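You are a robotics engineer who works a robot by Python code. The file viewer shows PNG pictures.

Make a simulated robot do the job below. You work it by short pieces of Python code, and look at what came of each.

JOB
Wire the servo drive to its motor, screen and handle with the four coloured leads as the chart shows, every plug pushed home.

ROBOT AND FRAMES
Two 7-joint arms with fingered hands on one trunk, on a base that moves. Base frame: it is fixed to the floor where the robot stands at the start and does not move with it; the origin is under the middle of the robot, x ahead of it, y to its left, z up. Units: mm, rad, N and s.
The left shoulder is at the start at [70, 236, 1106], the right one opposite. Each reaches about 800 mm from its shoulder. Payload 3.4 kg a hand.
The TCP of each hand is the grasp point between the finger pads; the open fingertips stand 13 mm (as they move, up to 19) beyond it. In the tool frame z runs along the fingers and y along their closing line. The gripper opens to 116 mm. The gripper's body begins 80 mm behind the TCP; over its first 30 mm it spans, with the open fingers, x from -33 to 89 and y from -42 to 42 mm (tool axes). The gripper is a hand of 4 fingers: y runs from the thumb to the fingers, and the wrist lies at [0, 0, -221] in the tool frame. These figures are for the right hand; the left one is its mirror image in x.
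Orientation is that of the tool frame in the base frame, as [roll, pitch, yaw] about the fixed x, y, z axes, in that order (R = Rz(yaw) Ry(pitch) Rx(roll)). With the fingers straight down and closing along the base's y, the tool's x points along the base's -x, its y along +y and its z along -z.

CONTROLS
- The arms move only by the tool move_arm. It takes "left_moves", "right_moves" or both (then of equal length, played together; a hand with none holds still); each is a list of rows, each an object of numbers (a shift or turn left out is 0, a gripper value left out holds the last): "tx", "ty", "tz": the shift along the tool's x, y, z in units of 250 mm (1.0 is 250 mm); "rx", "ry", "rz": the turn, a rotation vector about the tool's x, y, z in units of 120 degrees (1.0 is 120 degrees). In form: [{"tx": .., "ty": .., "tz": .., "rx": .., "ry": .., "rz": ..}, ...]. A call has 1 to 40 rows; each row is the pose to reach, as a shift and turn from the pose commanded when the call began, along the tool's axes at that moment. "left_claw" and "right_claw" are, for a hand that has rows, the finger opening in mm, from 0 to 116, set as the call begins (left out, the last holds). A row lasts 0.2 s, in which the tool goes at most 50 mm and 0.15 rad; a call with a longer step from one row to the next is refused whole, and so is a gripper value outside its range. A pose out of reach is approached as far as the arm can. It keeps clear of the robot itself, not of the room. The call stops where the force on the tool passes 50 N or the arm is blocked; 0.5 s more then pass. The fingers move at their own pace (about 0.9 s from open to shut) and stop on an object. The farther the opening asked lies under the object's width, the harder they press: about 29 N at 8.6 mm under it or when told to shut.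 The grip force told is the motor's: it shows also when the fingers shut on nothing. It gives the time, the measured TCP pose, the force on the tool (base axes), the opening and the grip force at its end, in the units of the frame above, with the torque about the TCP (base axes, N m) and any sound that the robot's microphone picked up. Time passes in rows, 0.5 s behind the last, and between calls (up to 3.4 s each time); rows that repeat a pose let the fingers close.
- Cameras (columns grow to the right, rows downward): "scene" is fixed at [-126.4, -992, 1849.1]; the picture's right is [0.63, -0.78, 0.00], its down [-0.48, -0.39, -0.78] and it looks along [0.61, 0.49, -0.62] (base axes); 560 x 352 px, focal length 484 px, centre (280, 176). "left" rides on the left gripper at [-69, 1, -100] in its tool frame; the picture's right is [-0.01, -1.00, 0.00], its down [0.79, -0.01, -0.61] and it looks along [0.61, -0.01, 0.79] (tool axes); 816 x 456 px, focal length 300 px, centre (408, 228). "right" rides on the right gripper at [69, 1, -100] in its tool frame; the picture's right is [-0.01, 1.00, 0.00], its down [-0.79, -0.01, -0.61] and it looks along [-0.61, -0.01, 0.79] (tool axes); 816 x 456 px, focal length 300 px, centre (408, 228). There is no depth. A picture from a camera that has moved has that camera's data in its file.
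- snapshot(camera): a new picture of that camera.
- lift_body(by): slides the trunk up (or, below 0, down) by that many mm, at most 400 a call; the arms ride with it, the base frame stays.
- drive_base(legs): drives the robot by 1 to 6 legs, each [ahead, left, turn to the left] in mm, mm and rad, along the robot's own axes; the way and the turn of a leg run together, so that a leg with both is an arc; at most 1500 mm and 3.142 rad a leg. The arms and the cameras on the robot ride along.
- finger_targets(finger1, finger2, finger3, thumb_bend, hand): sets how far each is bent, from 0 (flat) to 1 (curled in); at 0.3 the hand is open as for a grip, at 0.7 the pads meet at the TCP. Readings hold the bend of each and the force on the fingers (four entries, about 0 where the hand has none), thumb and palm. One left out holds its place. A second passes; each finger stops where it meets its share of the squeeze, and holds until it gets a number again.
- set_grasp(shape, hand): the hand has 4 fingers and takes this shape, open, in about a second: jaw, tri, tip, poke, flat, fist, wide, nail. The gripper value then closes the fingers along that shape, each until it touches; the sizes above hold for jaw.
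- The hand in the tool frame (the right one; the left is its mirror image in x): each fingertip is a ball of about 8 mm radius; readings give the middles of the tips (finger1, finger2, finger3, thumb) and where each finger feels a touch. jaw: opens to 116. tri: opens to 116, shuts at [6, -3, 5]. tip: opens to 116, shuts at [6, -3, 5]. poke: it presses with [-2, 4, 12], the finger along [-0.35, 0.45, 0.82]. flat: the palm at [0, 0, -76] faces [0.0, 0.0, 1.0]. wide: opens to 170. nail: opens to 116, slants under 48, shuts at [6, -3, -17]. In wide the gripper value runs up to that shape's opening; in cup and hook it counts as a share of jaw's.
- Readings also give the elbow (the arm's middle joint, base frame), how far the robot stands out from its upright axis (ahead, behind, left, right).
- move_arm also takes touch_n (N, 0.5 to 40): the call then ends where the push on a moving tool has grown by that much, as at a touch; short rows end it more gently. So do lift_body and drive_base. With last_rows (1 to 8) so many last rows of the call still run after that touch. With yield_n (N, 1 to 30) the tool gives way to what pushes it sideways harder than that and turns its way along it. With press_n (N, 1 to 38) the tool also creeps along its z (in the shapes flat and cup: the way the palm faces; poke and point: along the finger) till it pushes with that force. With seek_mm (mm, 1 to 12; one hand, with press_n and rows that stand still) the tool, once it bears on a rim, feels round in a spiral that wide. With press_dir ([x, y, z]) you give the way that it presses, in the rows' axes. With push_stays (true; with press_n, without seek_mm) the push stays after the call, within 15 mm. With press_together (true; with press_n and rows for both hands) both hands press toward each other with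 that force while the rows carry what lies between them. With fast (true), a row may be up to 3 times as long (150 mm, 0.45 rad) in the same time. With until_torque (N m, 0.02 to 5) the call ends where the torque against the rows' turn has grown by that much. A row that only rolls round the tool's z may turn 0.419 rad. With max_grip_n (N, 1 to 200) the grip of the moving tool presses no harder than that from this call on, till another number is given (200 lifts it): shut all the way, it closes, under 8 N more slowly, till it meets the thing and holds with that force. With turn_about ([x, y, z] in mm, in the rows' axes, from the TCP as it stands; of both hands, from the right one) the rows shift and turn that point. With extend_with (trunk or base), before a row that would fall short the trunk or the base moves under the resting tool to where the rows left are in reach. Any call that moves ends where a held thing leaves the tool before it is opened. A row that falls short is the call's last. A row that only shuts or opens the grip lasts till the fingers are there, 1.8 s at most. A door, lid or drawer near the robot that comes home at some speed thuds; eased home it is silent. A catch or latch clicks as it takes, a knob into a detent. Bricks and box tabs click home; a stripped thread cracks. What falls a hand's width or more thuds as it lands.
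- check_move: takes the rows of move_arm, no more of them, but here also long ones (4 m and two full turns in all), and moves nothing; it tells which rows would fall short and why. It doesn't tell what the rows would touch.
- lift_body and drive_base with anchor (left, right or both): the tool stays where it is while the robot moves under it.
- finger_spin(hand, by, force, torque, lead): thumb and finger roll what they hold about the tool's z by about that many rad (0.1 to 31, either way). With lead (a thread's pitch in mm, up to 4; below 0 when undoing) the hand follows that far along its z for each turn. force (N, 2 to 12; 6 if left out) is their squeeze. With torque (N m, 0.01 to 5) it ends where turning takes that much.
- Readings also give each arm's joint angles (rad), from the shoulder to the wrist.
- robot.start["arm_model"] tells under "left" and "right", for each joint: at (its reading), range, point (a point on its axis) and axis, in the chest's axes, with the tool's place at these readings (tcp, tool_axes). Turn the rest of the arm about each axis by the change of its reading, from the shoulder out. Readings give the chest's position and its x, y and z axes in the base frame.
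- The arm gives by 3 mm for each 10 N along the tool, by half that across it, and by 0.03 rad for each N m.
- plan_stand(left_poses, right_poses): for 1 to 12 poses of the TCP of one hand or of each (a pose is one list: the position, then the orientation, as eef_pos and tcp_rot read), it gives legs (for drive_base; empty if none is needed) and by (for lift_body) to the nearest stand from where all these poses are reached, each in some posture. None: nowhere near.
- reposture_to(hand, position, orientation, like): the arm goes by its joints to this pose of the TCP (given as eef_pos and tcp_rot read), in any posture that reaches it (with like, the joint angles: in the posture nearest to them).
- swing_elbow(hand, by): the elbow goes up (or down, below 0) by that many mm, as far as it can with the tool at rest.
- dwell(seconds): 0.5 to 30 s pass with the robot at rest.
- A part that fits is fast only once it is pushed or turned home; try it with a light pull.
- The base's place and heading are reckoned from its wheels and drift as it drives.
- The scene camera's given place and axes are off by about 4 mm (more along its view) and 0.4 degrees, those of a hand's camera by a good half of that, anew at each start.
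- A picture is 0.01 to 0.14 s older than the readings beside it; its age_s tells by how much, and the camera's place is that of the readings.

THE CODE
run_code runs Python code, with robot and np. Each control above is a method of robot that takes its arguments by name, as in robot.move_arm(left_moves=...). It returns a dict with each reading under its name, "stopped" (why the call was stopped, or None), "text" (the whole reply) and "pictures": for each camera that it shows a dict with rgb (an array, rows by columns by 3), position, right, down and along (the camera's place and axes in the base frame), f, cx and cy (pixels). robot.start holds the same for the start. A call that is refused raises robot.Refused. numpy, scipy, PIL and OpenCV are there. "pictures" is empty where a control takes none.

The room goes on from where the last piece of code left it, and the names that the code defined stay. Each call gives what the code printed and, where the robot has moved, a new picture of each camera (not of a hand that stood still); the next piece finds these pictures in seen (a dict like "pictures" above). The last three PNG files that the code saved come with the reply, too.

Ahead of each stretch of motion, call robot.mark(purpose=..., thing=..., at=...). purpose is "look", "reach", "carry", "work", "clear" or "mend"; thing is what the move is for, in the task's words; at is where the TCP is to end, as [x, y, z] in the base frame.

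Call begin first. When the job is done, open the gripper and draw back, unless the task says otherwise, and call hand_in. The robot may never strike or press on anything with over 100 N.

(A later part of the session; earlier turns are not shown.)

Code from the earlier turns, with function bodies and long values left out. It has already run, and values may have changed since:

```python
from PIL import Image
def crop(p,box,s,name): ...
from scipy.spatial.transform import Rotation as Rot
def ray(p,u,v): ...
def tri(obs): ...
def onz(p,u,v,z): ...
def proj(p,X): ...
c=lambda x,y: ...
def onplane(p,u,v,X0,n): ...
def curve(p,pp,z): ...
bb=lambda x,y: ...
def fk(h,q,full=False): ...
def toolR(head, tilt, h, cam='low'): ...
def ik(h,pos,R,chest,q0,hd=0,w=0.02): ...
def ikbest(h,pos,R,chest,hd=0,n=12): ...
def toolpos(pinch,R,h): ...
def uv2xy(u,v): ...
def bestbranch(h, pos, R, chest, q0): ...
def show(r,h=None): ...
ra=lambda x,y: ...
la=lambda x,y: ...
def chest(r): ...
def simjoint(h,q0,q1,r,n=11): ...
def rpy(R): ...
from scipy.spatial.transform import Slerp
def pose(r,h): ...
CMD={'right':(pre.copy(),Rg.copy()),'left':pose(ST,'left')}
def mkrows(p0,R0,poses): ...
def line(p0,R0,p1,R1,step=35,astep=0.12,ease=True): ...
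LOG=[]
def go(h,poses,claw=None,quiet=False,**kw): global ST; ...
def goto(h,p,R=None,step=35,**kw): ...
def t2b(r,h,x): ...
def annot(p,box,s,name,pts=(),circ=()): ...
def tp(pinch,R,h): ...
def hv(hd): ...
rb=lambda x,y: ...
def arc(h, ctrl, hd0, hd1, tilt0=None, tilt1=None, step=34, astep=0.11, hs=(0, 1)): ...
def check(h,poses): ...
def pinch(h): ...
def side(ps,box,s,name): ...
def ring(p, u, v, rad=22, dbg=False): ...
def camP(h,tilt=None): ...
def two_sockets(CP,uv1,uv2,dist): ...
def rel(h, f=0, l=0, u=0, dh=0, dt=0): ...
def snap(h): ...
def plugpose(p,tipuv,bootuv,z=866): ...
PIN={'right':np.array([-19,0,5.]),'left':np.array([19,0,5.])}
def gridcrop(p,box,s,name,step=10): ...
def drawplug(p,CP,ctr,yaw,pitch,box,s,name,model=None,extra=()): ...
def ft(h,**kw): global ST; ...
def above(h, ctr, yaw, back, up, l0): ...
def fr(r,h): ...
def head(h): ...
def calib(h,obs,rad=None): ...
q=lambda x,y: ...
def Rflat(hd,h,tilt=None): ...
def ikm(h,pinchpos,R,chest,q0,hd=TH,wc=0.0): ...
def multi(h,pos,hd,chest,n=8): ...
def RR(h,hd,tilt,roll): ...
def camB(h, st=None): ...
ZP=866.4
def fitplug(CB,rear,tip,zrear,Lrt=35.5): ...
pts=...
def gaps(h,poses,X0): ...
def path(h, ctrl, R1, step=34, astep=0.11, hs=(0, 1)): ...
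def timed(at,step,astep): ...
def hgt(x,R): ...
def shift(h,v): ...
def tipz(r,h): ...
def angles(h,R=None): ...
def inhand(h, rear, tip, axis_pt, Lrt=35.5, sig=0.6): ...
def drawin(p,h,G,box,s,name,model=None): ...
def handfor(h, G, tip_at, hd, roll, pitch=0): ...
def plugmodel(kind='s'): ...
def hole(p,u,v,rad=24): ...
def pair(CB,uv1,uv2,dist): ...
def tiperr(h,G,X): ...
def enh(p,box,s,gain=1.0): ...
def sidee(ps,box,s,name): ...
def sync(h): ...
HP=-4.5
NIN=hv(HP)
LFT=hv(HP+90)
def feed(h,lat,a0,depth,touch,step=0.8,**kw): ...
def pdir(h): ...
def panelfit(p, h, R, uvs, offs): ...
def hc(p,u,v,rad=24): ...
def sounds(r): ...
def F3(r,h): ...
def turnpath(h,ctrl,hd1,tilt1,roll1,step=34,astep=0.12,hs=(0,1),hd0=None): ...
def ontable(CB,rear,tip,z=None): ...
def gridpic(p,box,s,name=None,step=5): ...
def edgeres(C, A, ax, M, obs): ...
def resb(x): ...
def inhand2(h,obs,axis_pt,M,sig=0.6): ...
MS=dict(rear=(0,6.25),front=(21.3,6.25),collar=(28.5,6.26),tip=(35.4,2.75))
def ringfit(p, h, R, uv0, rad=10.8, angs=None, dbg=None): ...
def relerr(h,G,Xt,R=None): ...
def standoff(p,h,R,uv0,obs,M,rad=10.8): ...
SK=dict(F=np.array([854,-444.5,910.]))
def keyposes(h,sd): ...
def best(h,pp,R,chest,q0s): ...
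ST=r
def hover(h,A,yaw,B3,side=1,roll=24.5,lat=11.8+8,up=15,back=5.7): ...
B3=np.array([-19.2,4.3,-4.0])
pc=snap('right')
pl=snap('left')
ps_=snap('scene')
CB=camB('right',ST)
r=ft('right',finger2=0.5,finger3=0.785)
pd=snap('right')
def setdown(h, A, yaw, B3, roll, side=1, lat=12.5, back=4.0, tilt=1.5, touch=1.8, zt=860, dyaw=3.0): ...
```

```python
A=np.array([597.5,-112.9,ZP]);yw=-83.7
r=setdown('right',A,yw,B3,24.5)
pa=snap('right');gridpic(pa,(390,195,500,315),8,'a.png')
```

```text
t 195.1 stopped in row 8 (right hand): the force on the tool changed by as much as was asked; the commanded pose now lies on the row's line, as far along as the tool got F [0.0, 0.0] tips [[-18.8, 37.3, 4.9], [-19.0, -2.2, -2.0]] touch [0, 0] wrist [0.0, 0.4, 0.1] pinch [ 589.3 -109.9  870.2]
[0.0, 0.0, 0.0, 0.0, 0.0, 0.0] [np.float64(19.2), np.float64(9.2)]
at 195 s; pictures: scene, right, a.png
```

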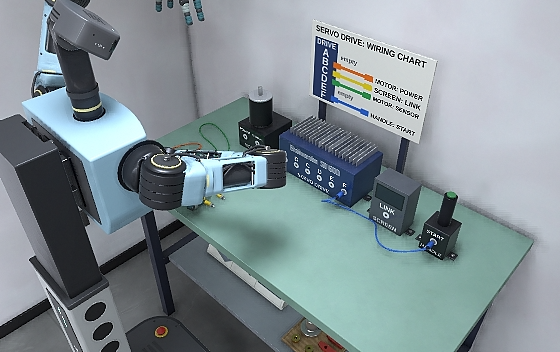

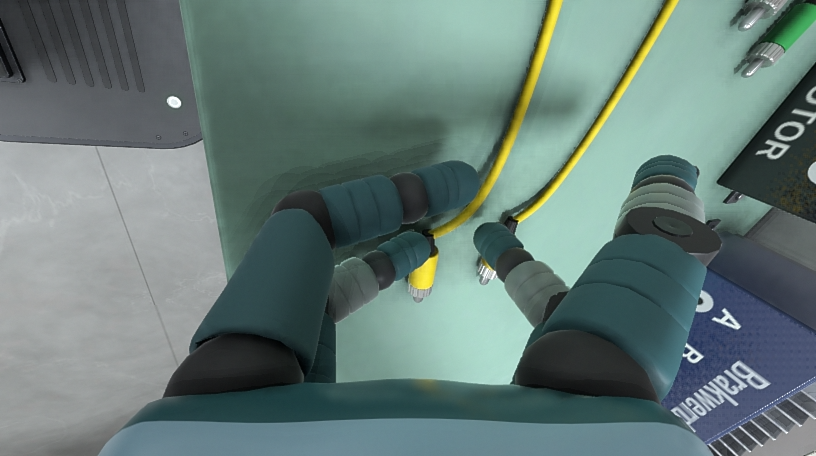

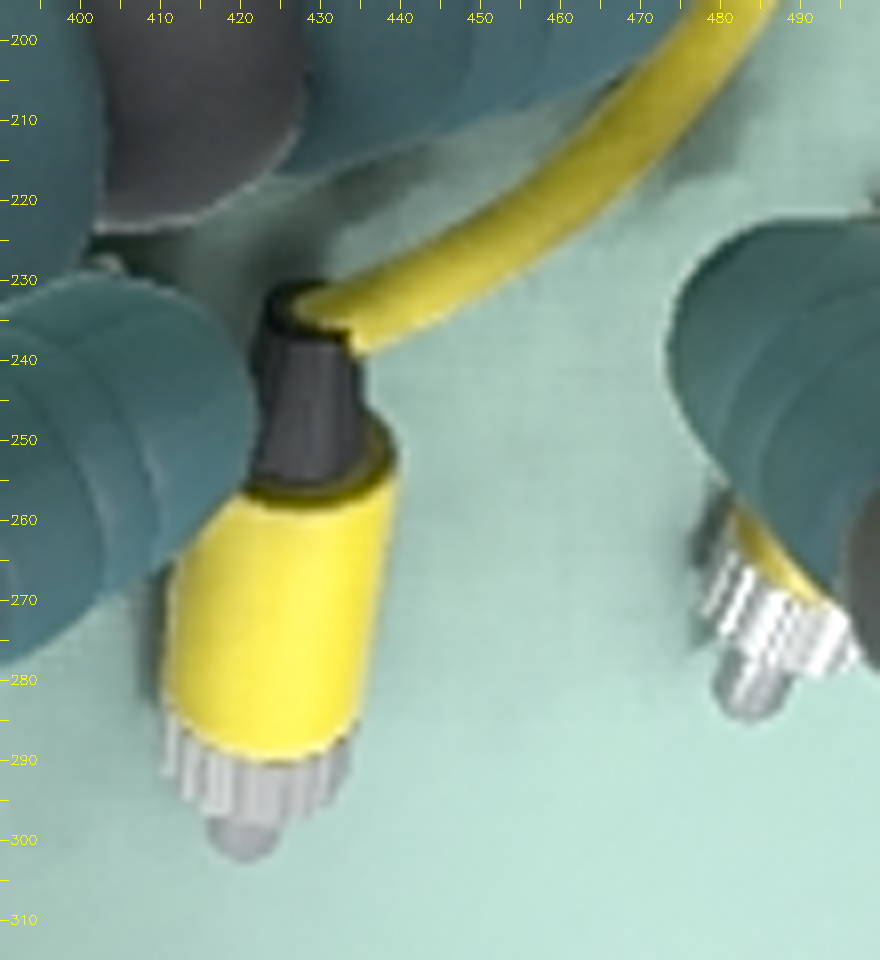

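```python
A2,y2=ontable(camB('right',ST),(426.2,250.3),(420.5,298))
print(ST['right_eef_pos'],angles('right'),ST['right_bend'],ST['right_fingertips'])
s_=robot.snapshot(camera='right');print({k:s_[k] for k in s_ if k in('time_s','right_bend','right_fingertips','right_finger forces','right_eef_pos','right_wrist_force')});print(s_['text'][:600])
pb=s_['pictures']['right'];Image.fromarray(np.hstack([gridpic(pa,(390,215,470,315),8),gridpic(pb,(390,215,470,315),8)])).save('a.png')
```

```text
rear [ 591.1 -116.6  866.4] yaw -84.9 len 35.0
[577.6, -92.2, 867.8] (np.float64(-81.03661359113734), np.float64(1.6984174973720076), np.float64(24.375196967974638)) [0.05, 0.5, 0.75, 0.9] [[18.9, 87.1, -7.5], [-18.8, 37.3, 4.9], [-19.0, -2.2, -2.0], [19.1, 16.2, -12.4]]
{}
taken
at 196 s; pictures: a.png
```

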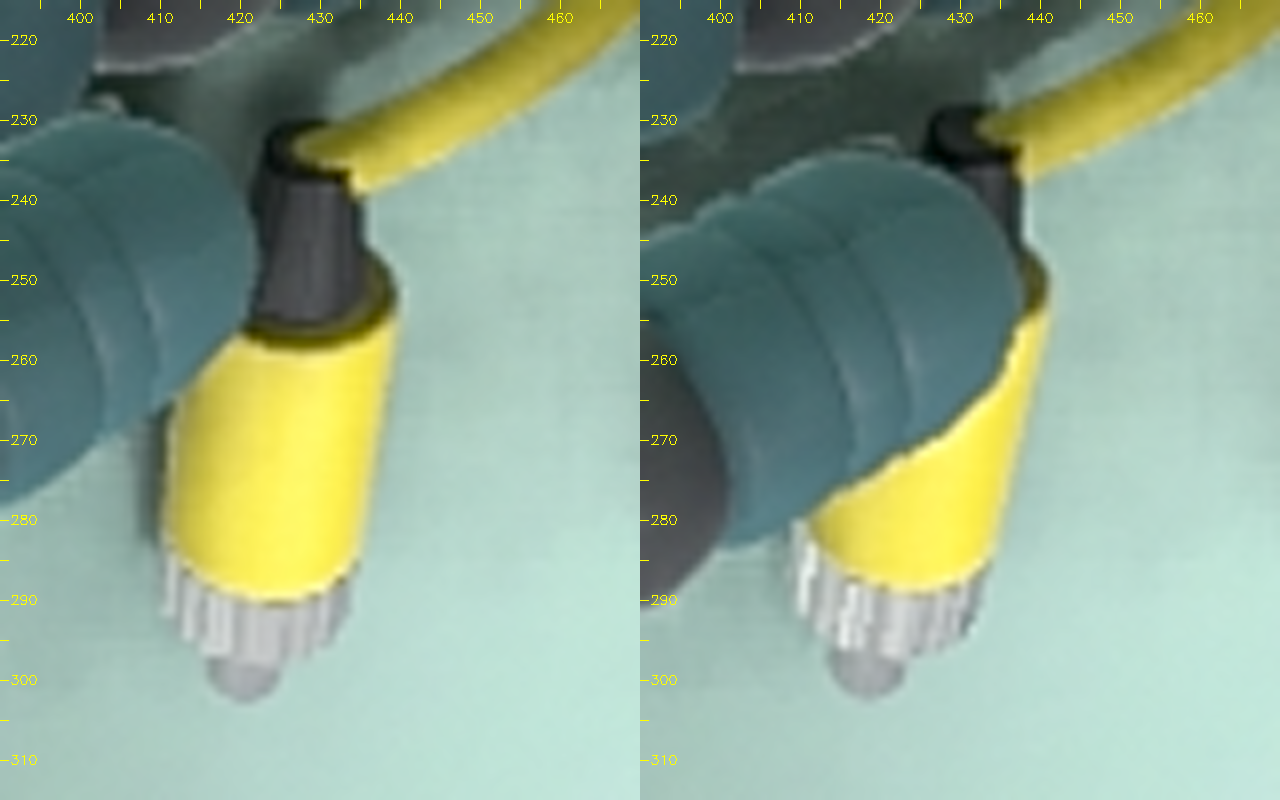

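```python
r=robot.dwell(seconds=0.5);ST=r;fr(r,'right');print(r['right_bend'],tipz(r,'right'),r['right_eef_pos'])
pc=snap('right');Image.fromarray(np.hstack([gridpic(pb,(390,215,470,315),8),gridpic(pc,(390,215,470,315),8)])).save('a.png')
```

```text
t 196.6 None F [0.1, 0.0] tips [[-18.8, 37.3, 4.9], [-18.7, 4.4, -4.5]] touch [0, 0] wrist [-0.8, 0.2, 0.5] pinch [ 587.2 -110.4  870.7]
[0.05, 0.5, 0.78, 0.9] [np.float64(19.7), np.float64(14.8)] [575.4, -92.7, 868.4]
at 197 s; pictures: scene, a.png
```

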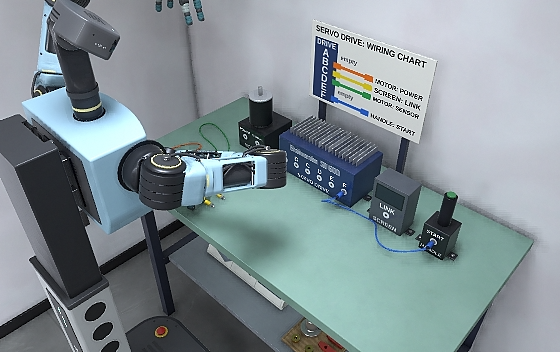

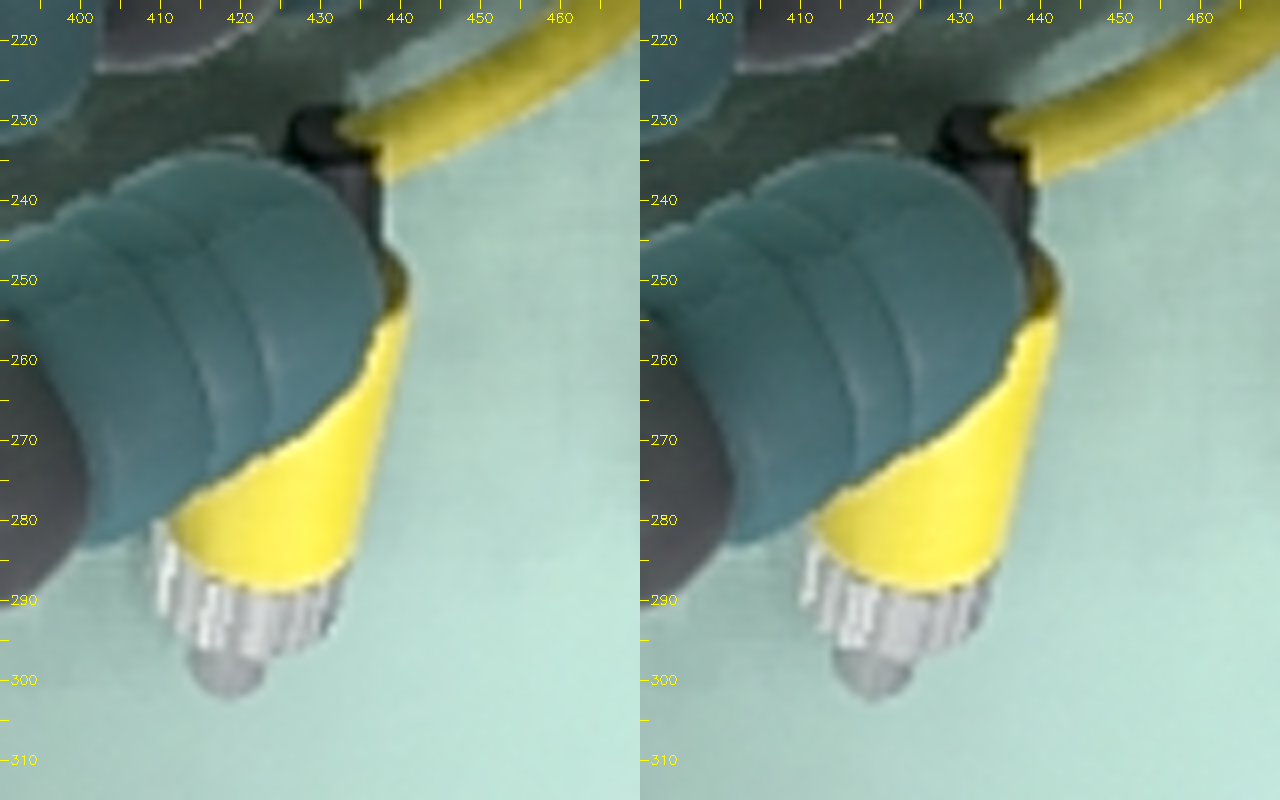

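```python
def setdown(h,A,yaw,B3,roll,side=1,lat=12.5,back=4.0,tilt=1.5,touch=1.8,zt=860,dyaw=3.0,cz=None):
    # side=+1: the curled finger is on the plug's right
    R1=RR(h,yaw+dyaw*side,tilt,roll*side);out=-hv(yaw+90)*side;tgt=np.array(A,float)-hv(yaw)*back+out*lat;tgt[2]=zt+8
    p,R0=CMD[h];b=p+R0@B3;mid=tgt+[0,0,3]+out*0.8;c=mid+out*2.5;c[2]=cz or max(mid[2]+3,b[2]-3)
    sl=Slerp([0,1],Rot.from_matrix([R0,R1]));n=max(3,int(np.ceil((np.linalg.norm(c-b)+np.linalg.norm(mid-c))/4.5)),int(np.ceil(np.linalg.norm(Rot.from_matrix(R0.T@R1).as_rotvec())/0.04)));poses=[]
    for i in range(1,n+1):
        s=i/n;R=sl(min(1,s*1.2)).as_matrix();poses.append(((1-s)**2*b+2*s*(1-s)*c+s*s*mid-R@B3,R))
    poses+=[(tgt+[0,0,d]-R1@B3,R1) for d in (1.8,1.0,0.4,-0.1,-0.6,-1.1,-1.6,-2.1,-2.7,-3.3,-4.0)]
    r=go(h,poses,touch_n=touch,quiet=True);fr(r,h);print('n',n,r[h+'_finger forces'],tipz(r,h));return r
sync('right')
A,yw=ontable(camB('right'),(429.3,249.5),(419.0,297.3))
r=setdown('right',A,yw,B3,24.5,cz=881)
pa=snap('right');gridpic(pa,(390,195,500,315),8,'a.png')
```

```text
rear [ 591.1 -117.4  866.4] yaw -89.3 len 34.1
t 199.9 stopped in row 14 (right hand): the force on the tool changed by as much as was asked; the commanded pose now lies on the row's line, as far along as the tool got F [0.1, 5.0] tips [[-18.8, 37.3, 4.9], [-18.7, 4.4, -4.5]] touch [None, [-18.3, 2.0, 1.6]] wrist [-0.6, -0.2, 4.1] pinch [ 586.4 -113.8  863.8]
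n 5 [0.0, 0.1, 5.0, 0.0, 0.0, 0.0] [np.float64(13.0), np.float64(7.7)]
at 200 s; pictures: scene, right, a.png
```

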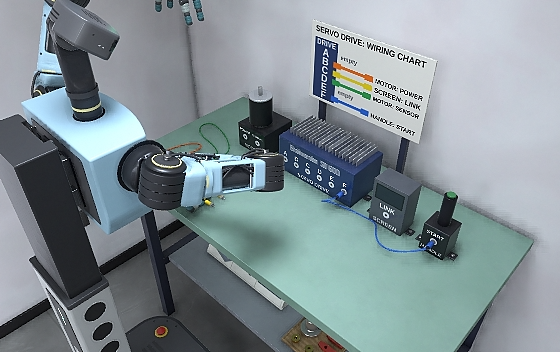

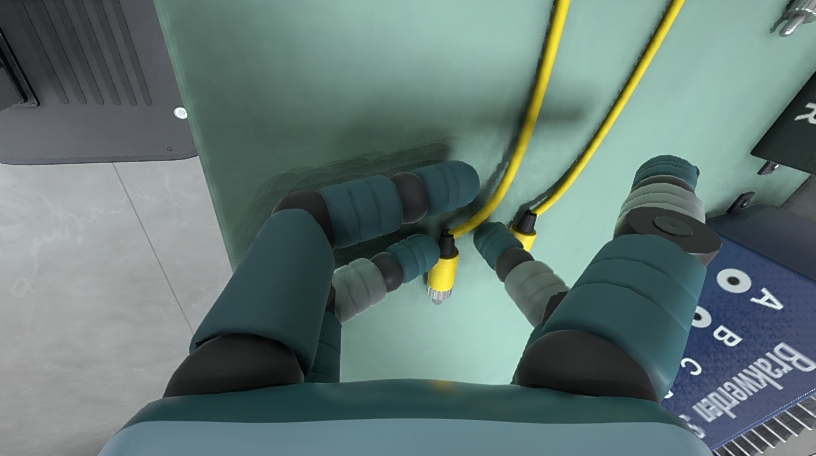

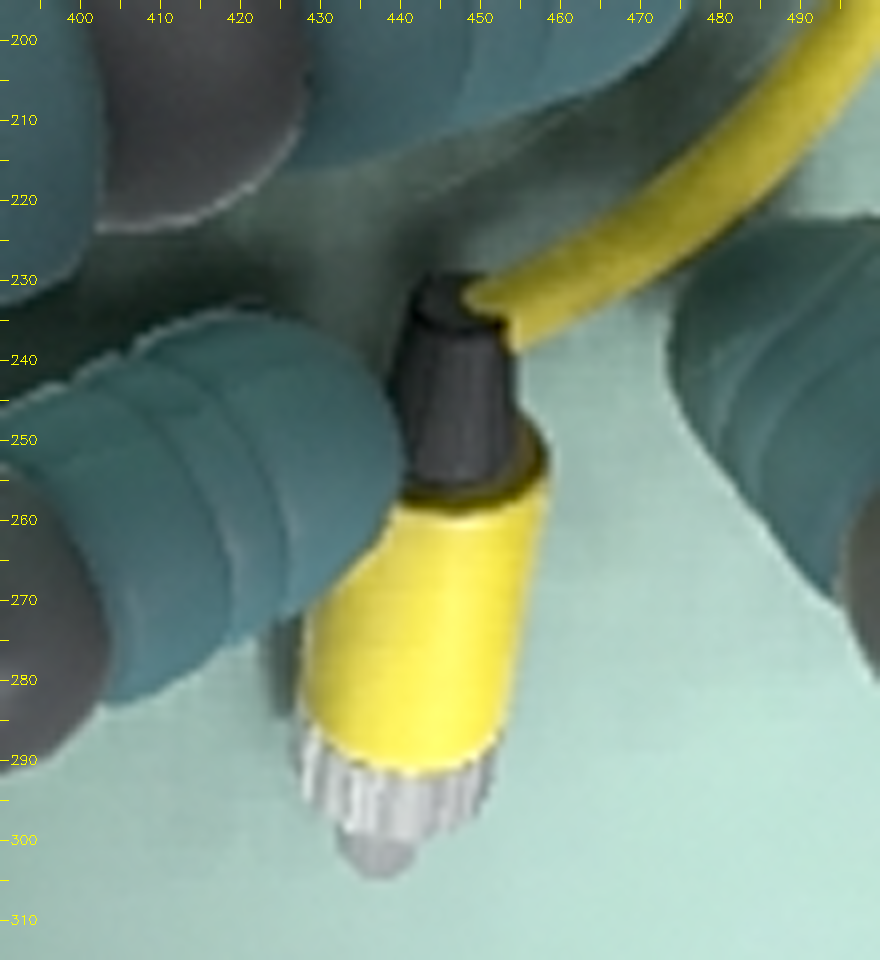

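```python
r=ft('right',finger2=0.78)
pb=snap('right');Image.fromarray(np.hstack([gridpic(pa,(400,215,480,315),8),gridpic(pb,(400,215,480,315),8)])).save('a.png')
```

```text
t 201.4 bend [0.05, 0.61, 0.77, 0.9] F [5.9, 14.6] tips [[-18.6, 21.4, 4.3], [-19.4, 4.2, -4.1]] touch [[-20.5, 17.7, 2.5], [-18.5, 6.5, 0.9]] wrist [-1.4, 0.4, 8.8] None
at 202 s; pictures: scene, a.png
```

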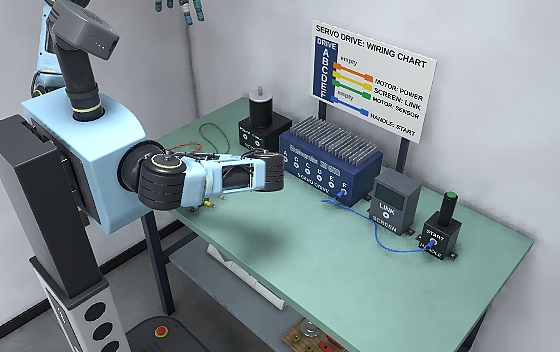

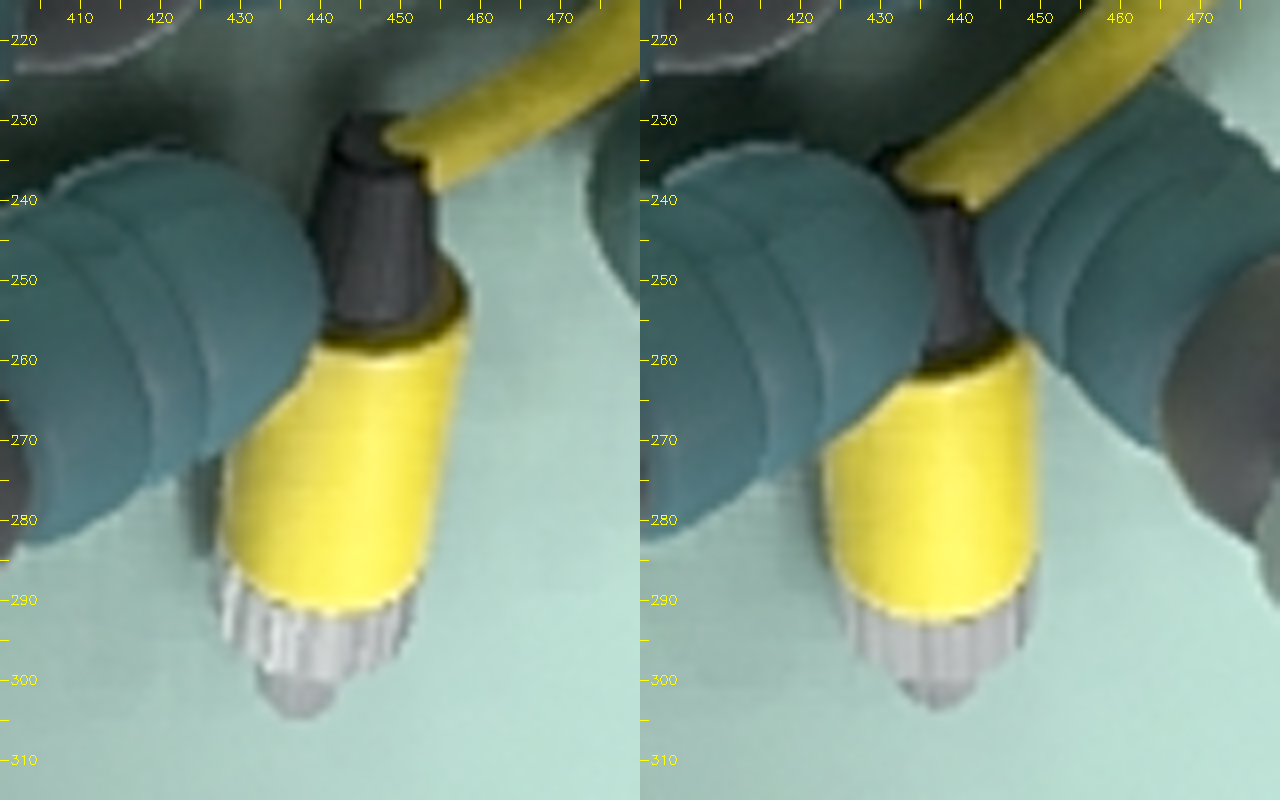

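```python
robot.mark(purpose='carry',thing='yellow lead, first plug',at=[790,-295,910])
r=go('right',[shift('right',[0,0,d]) for d in (2,5,9,14,20)],quiet=True);fr(r,'right');print(sounds(r))
pc=snap('right');Image.fromarray(np.hstack([gridpic(pb,(400,215,480,315),8),gridpic(pc,(400,215,480,315),8)])).save('a.png')
```

```text
t 203.0 None F [4.9, 5.3] tips [[-18.6, 17.2, 2.8], [-18.5, -1.9, 0.7]] touch [[-20.8, 12.2, 3.8], [-19.5, 4.2, 2.6]] wrist [0.2, -0.1, -0.4] pinch [ 586.4 -111.5  881.7]
[]
at 203 s; pictures: scene, right, a.png
```

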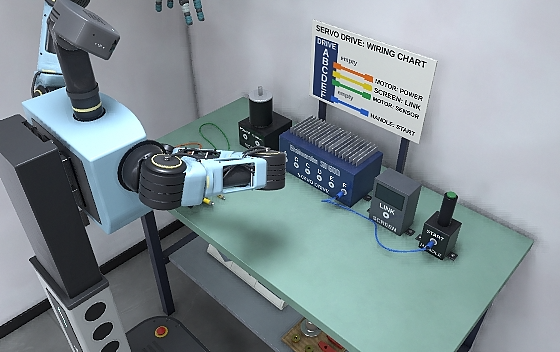

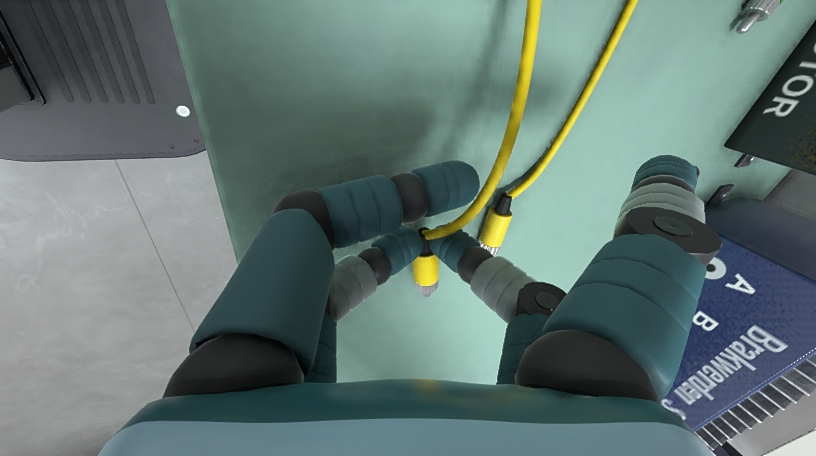

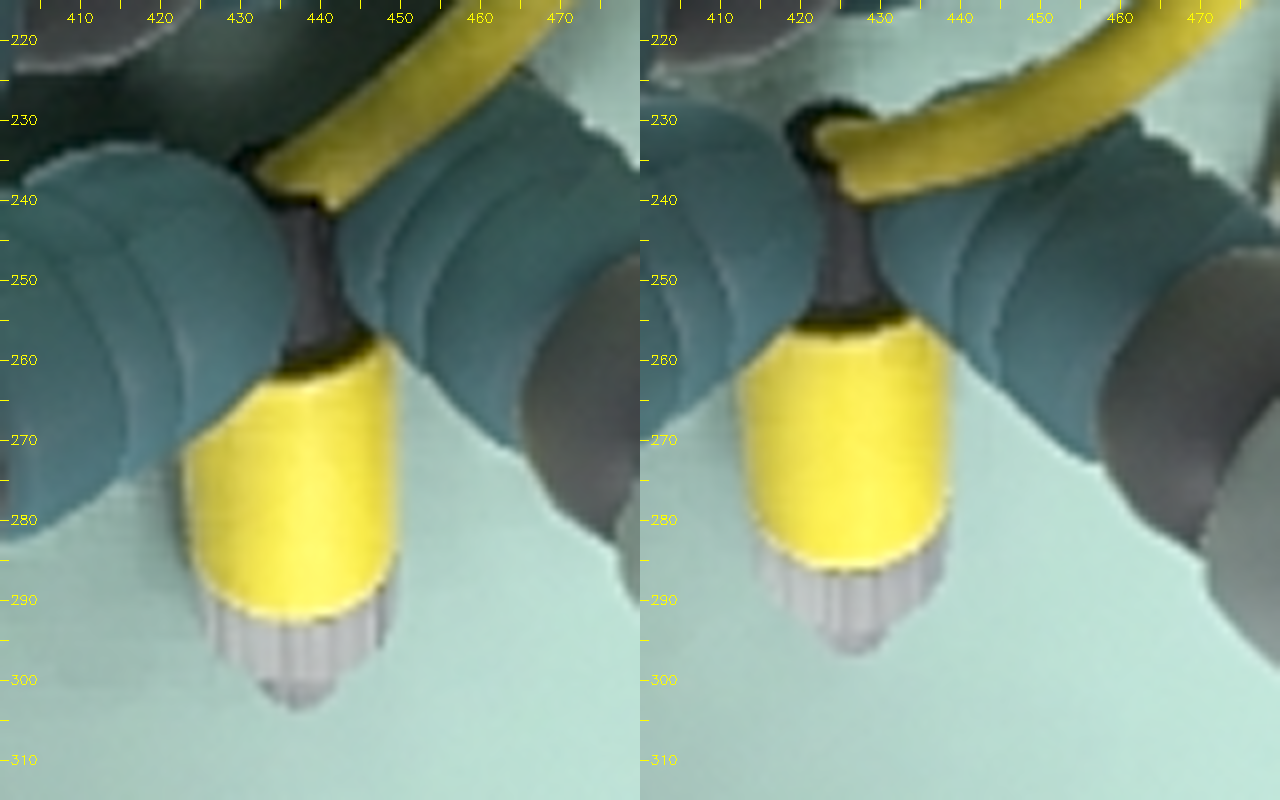

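```python
ob={k:np.array(v) for k,v in dict(rear=[(419,256.5),(425,257.2),(432,255.8)],front=[(414.5,280.5),(418,284),(425.5,286.2),(433,284.2),(437,280)],collar=[(416.5,289),(420,292.3),(432,293),(436,289.5)],tip=[(426.5,297)],side=[(412.3,263),(413.3,275),(439,263),(438.6,275)]).items()}
G=inhand2('right',ob,(-18.6,7.7,3.0),MS);PIN['right']=G['pin'].copy()
drawin(pc,'right',G,(395,215,465,310),8,'a.png',model=([(-9.3,3.2),(0,6.25),(21.3,6.25),(28.5,6.26)],(35.4,2.75)))
l=[l for l in LOG if abs(l['time_s']-199.9)<0.05][0]
print(ring(pa,734,281,26))
CB=camB('right',l);print(onplane(CB,*hc(pa,734,281,26),SK['A'],NIN),SK['A'])
p1,R1=handfor('right',G,SK['C']-NIN*22,HP,0)
a1=angles('right',R1);print(a1,p1)
pe=p1+R1@PIN['right'];ps=pinch('right')
poses=turnpath('right',[ps+[0,-110,50],pe-NIN*150+[0,-10,12],pe],a1[0],a1[1],a1[2],hs=(0.1,0.85))
check('right',poses);print(gaps('right',poses,SK['C']))
print([round(min((p+R@np.array(x))[2]-rad-860 for x,rad in pts.values())) for p,R in poses])
```

```text
shoulder ahead 2.8 dy 3.2 dz 6.1 pinch [-18.6   7.1   2.6] tip [-56.5   9.2   6.7] max res 0.31
[('ring', 734.03, 280.83, 23.2, 35.0), ('hole', 733.4, 280.94, 8.8, 13.1)]
[ 872.72285628 -206.60355483  911.44566538] [ 873.06556026 -202.2490879   910.        ]
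(np.float64(-7.693808012783536), np.float64(6.045133956235584), np.float64(0.16868536456151928)) [ 785.91668521 -298.95052495  910.6427983 ]
18 every row is in reach
right fingertips at the last pose, as now bent (base frame): [[778.0, -208.0, 914.0], [807.0, -284.0, 907.0], [804.0, -302.0, 909.0], [768.0, -279.0, 918.0]]
[222, 219, 219, 218, 216, 214, 211, 204, 193, 180, 167, 154, 140, 125, 111, 88, 66, 48]
[27, 34, 39, 44, 48, 52, 55, 56, 56, 55, 54, 52, 50, 47, 45, 43, 41, 40]
at 203 s; pictures: scene, a.png
```

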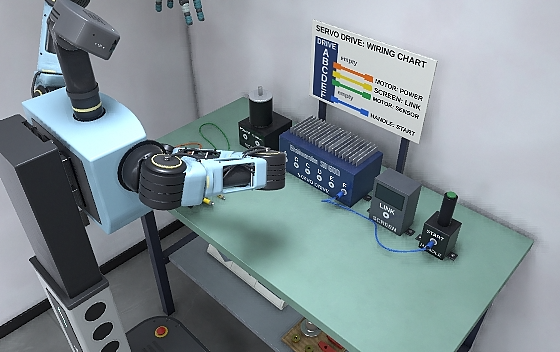

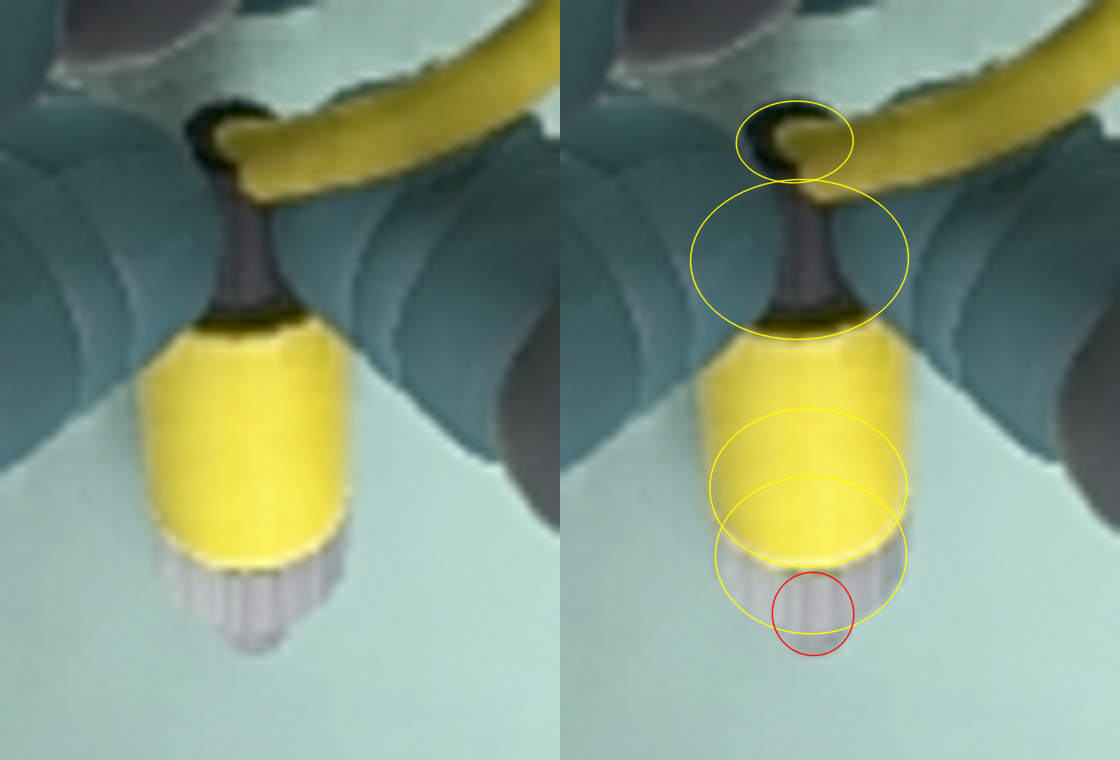

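```python
pe=pe+[-1,-2,0]
poses=turnpath('right',[ps+[0,-110,50],pe-NIN*150+[0,-10,12],pe],a1[0],a1[1],a1[2],hs=(0.1,0.85),step=28)
robot.mark(purpose='carry',thing='yellow lead, first plug',at=list(poses[-1][0].round(1)))
r=go('right',poses,quiet=True);fr(r,'right');print(sounds(r))
pc=snap('right');gridpic(pc,(390,220,470,340),9,'a.png')
pl=snap('left');Image.fromarray(pl['rgb']).save('l.png')
```

```text
t 207.8 None F [5.4, 5.1] tips [[-18.8, 15.6, 2.9], [-18.5, -1.9, 0.7]] touch [[-19.9, 11.0, 4.0], [-19.5, 2.7, 3.1]] wrist [0.7, -0.9, -0.5] pinch [ 804.1 -294.7  906.1]
[]
at 208 s; pictures: scene, right, a.png, l.png
```

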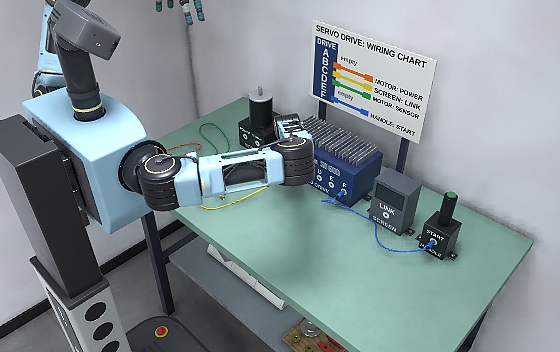

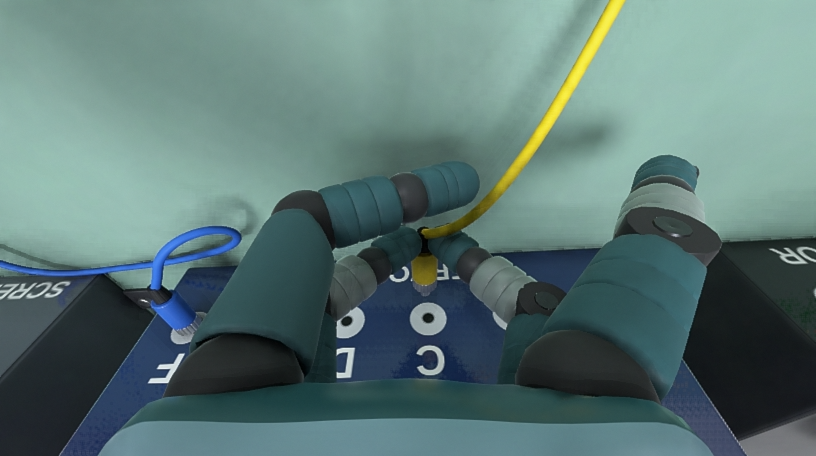

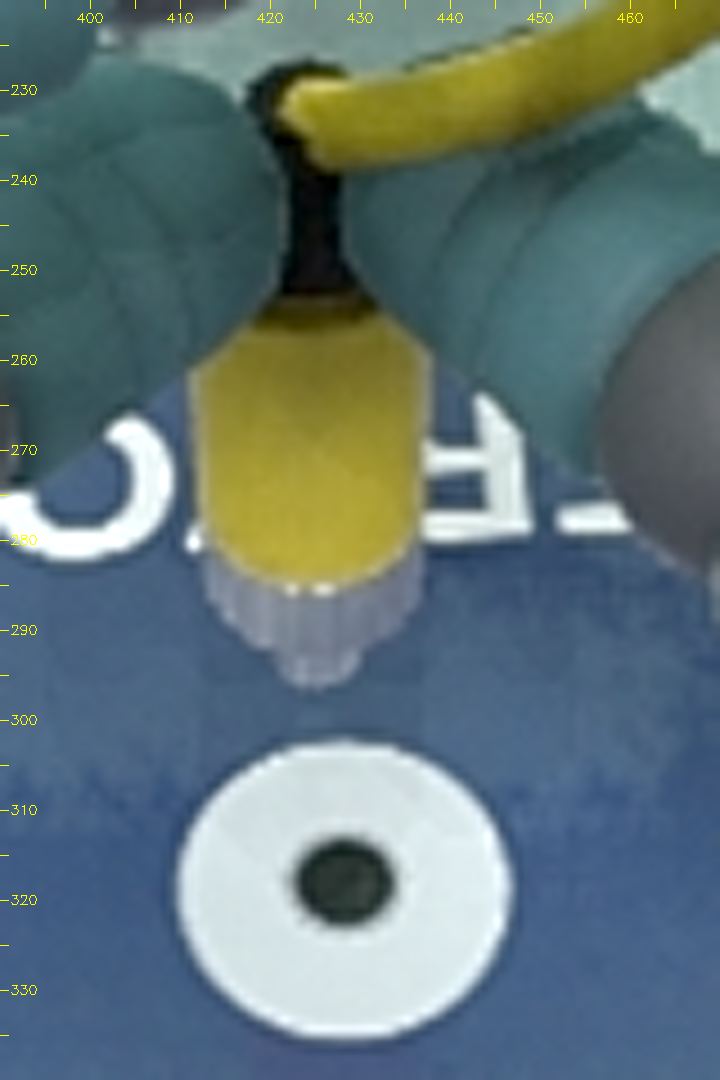

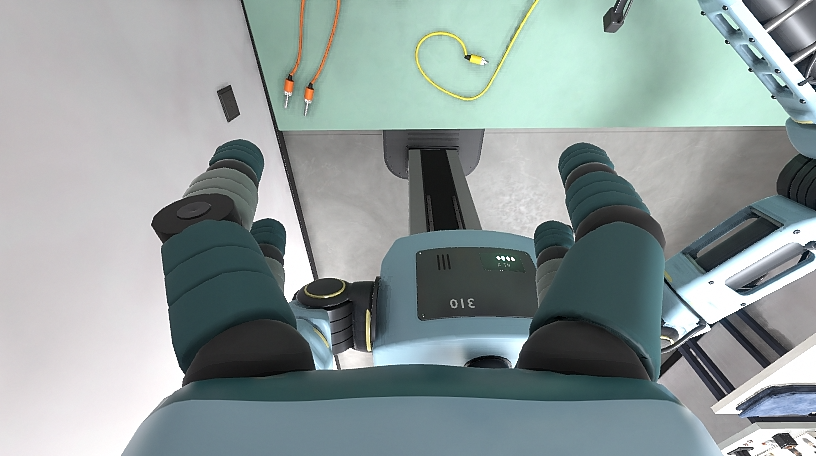

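```python
ob={k:np.array(v) for k,v in dict(rear=[(418.5,256),(424.5,256.7),(431,255.5)],front=[(413.5,279),(417,283),(424.5,285.3),(432,283.3),(436,279)],collar=[(414,286),(418,291),(432.5,290.7),(436.3,286)],tip=[(425.2,296.3),(421,293.5),(429.7,293.3)],side=[(411.3,263),(412.2,275),(438,261),(437.3,274)]).items()}
G=inhand2('right',ob,(-18.7,7.0,3.0),MS);PIN['right']=G['pin'].copy()
Rm=pose(ST,'right')[1]
Xt=ringfit(pc,'right',Rm,(428.2,318),angs=np.arange(0,360,8));d=relerr('right',G,Xt,Rm);print(t2b(ST,'right',Xt))
def alignpose(h,G,Xt,gap):
    # commanded pose that puts the tip ball 'gap' before the hole, plug along the socket's axis (corrections relative to the reading)
    p,R=CMD[h];Rm=pose(ST,h)[1];a=Rm@G['ax'];v=np.cross(a,NIN);dR=Rot.from_rotvec(v).as_matrix()
    T=p+R@G['tip']+Rm@(Xt-G['tip'])-NIN*gap;R1=dR@R
    return T-R1@G['tip'],R1
p1,R1=alignpose('right',G,Xt,6.0);print(angles('right',R1))
r=goto('right',p1,R1,step=6,quiet=True);fr(r,'right')
pd=snap('right');gridpic(pd,(390,225,460,325),10,'a.png')
```

```text
shoulder ahead 2.4 dy 2.6 dz 6.5 pinch [-18.7   6.8   2.8] tip [-56.3   8.5   7.1] max res 0.25
ring n 45 rms 0.08 centre px [428.1 318.2] tool [-80.6  10.8   7.1]
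hole - tipball: ahead 24.3 left 0.8 up 2.4  plug heading -5.6 pitch -0.8
[ 866.09509481 -299.86779947  907.77992587]
(np.float64(-6.572605660866782), np.float64(6.89346885263733), np.float64(0.20770122501884256))
t 209.3 None F [5.5, 5.1] tips [[-18.8, 15.6, 2.9], [-18.5, -1.9, 0.7]] touch [[-20.0, 11.8, 3.6], [-19.1, 2.7, 2.4]] wrist [-0.5, -0.6, 0.6] pinch [ 821.9 -298.5  908.1]
at 209 s; pictures: scene, right, a.png
```

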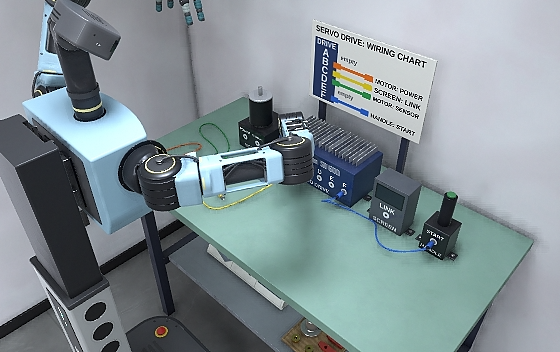

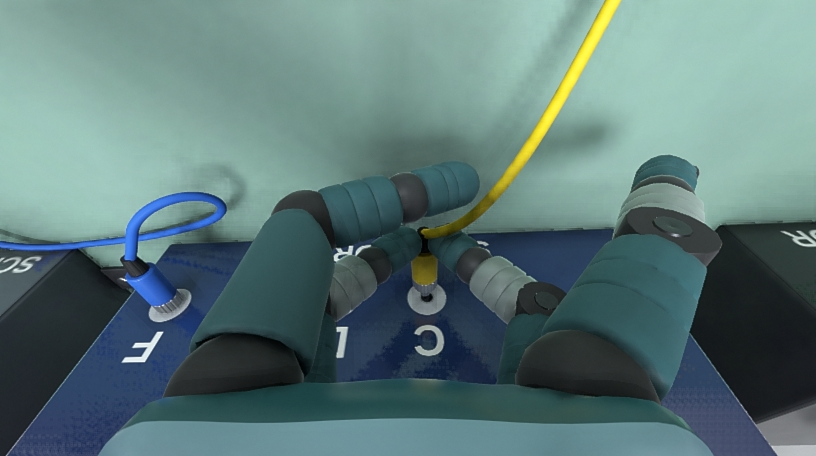

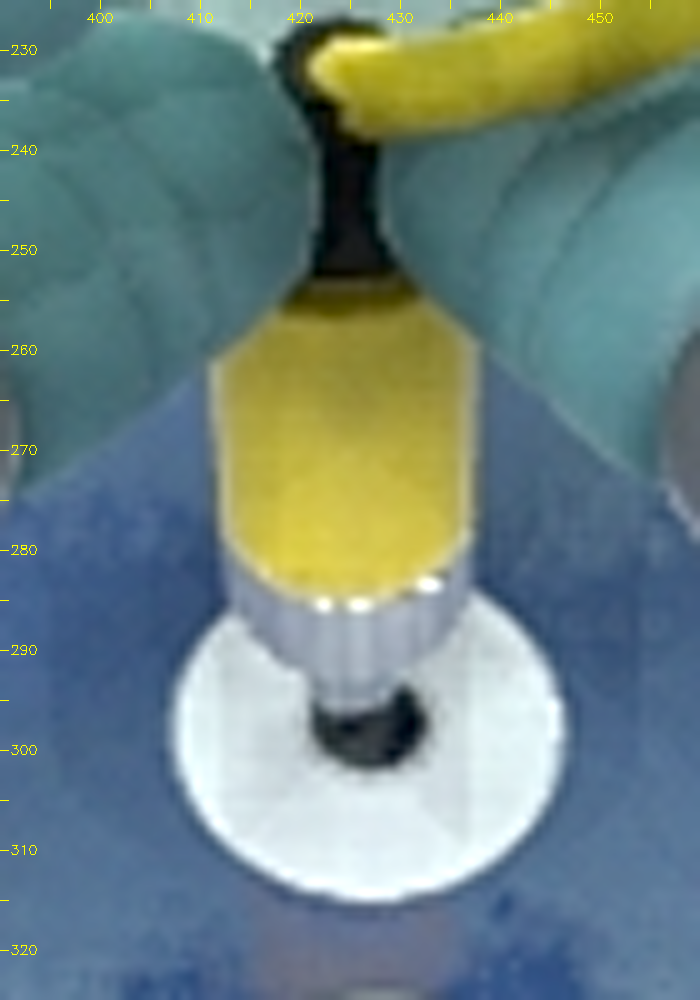

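```python
Rm=pose(ST,'right')[1]
Xt=ringfit(pd,'right',Rm,(426.8,297.3));d=relerr('right',G,Xt,Rm);print(t2b(ST,'right',Xt))
gridpic(pd,(115,245,205,335),10,'a.png')
Xt2=ringfit(pd,'right',Rm,(426.8,297.3),rad=10.65);d=relerr('right',G,Xt2,Rm);print(t2b(ST,'right',Xt2))
print(pair(camB('right',LOG[-2]),hc(pc,428,318),(346.3,321.7),48.6))
gridpic(pc,(325,300,375,345),14,'b.png')
```

```text
ring n 28 rms 0.05 centre px [426.7 297.4] tool [-62.1   9.5   7.4]
hole - tipball: ahead 5.8 left 0.8 up 0.5  plug heading -4.2 pitch 0.3
[ 865.47117512 -300.89441585  908.76037238]
ring n 28 rms 0.05 centre px [426.7 297.4] tool [-60.2   9.4   5.9]
hole - tipball: ahead 3.8 left 0.7 up 1.7  plug heading -4.2 pitch 0.3
[ 863.48071237 -300.79021841  910.0410348 ]
(array([ 864.34366968, -299.64552609,  908.69064427]), array([ 860.93357075, -348.12574087,  908.69064427]), np.float64(-4.023558795518273))
at 209 s; pictures: a.png, b.png
```

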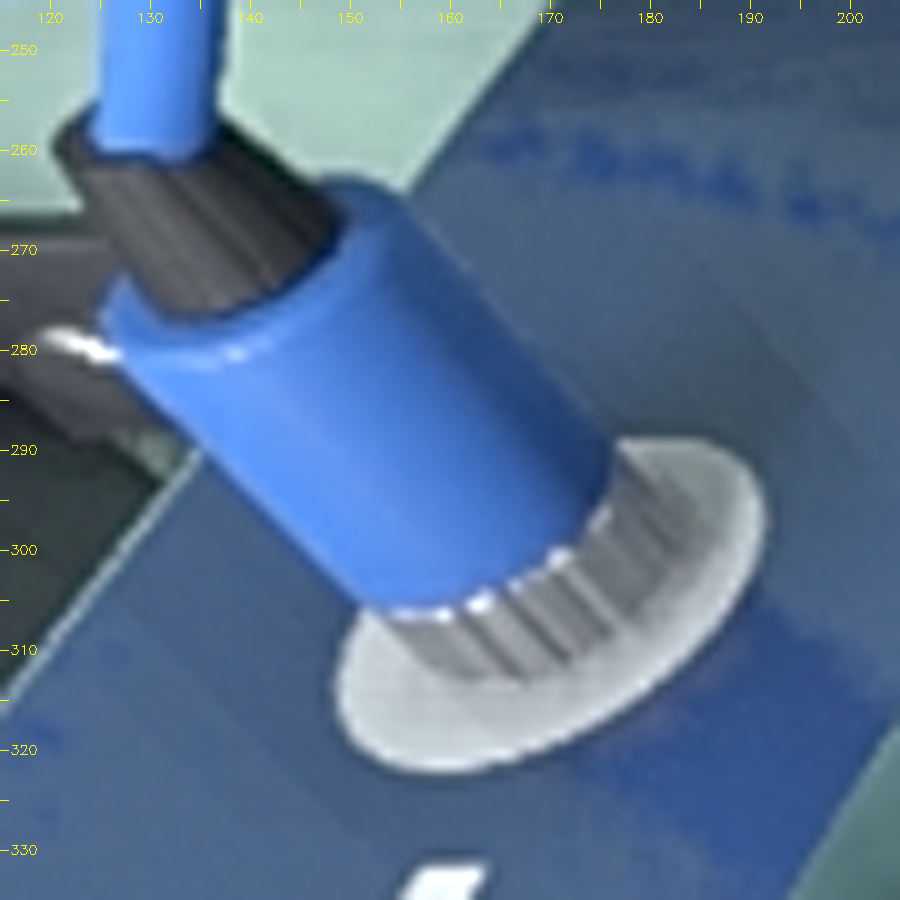

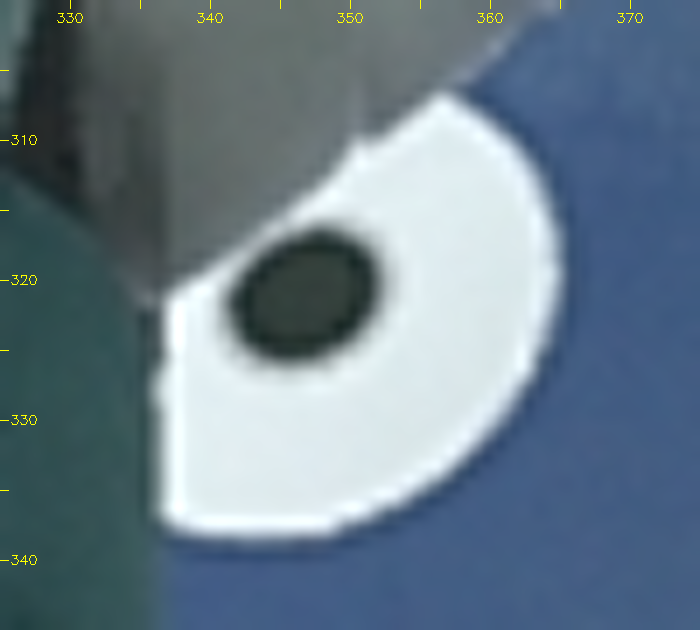

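```python
def enter(h,lat,a0,touch=6,depth=7.5):
    pn0=t2b(ST,h,PIN[h])
    poses=[shift(h,lat*0.55+NIN*0.3),shift(h,lat+NIN*0.8)]+[shift(h,lat+NIN*f) for f in np.arange(1.7,a0+depth,0.9)]
    r=go(h,poses,touch_n=touch,quiet=True);fr(r,h);print('advance %.1f'%((t2b(r,h,PIN[h])-pn0)@NIN),F3(r,h),sounds(r));return r
robot.mark(purpose='work',thing='yellow plug into drive socket C',at=list((CMD['right'][0]+NIN*13).round(1)))
r=enter('right',LFT*0.7+np.array([0,0,1.2]),2.0)
pe_=snap('right');Image.fromarray(np.hstack([gridpic(pd,(390,225,460,320),10),gridpic(pe_,(390,225,460,320),10)])).save('a.png')
```

```text
t 211.7 stopped in row 10 (right hand): the force on the tool changed by as much as was asked; the commanded pose now lies on the row's line, as far along as the tool got F [5.3, 6.3] tips [[-18.8, 15.6, 2.9], [-18.5, -1.9, 0.7]] touch [[-20.4, 10.2, 3.8], [-19.7, 3.6, 3.0]] wrist [-3.6, 0.7, -0.4] pinch [ 826.8 -295.3  910.1]
advance 4.6 [-3.6  0.4 -0.4] ["stopped in row 10 (right hand): the force on the tool changed by as much as was asked; the commanded pose now lies on the row's line, as far along as the tool got"]
at 212 s; pictures: scene, right, a.png
```

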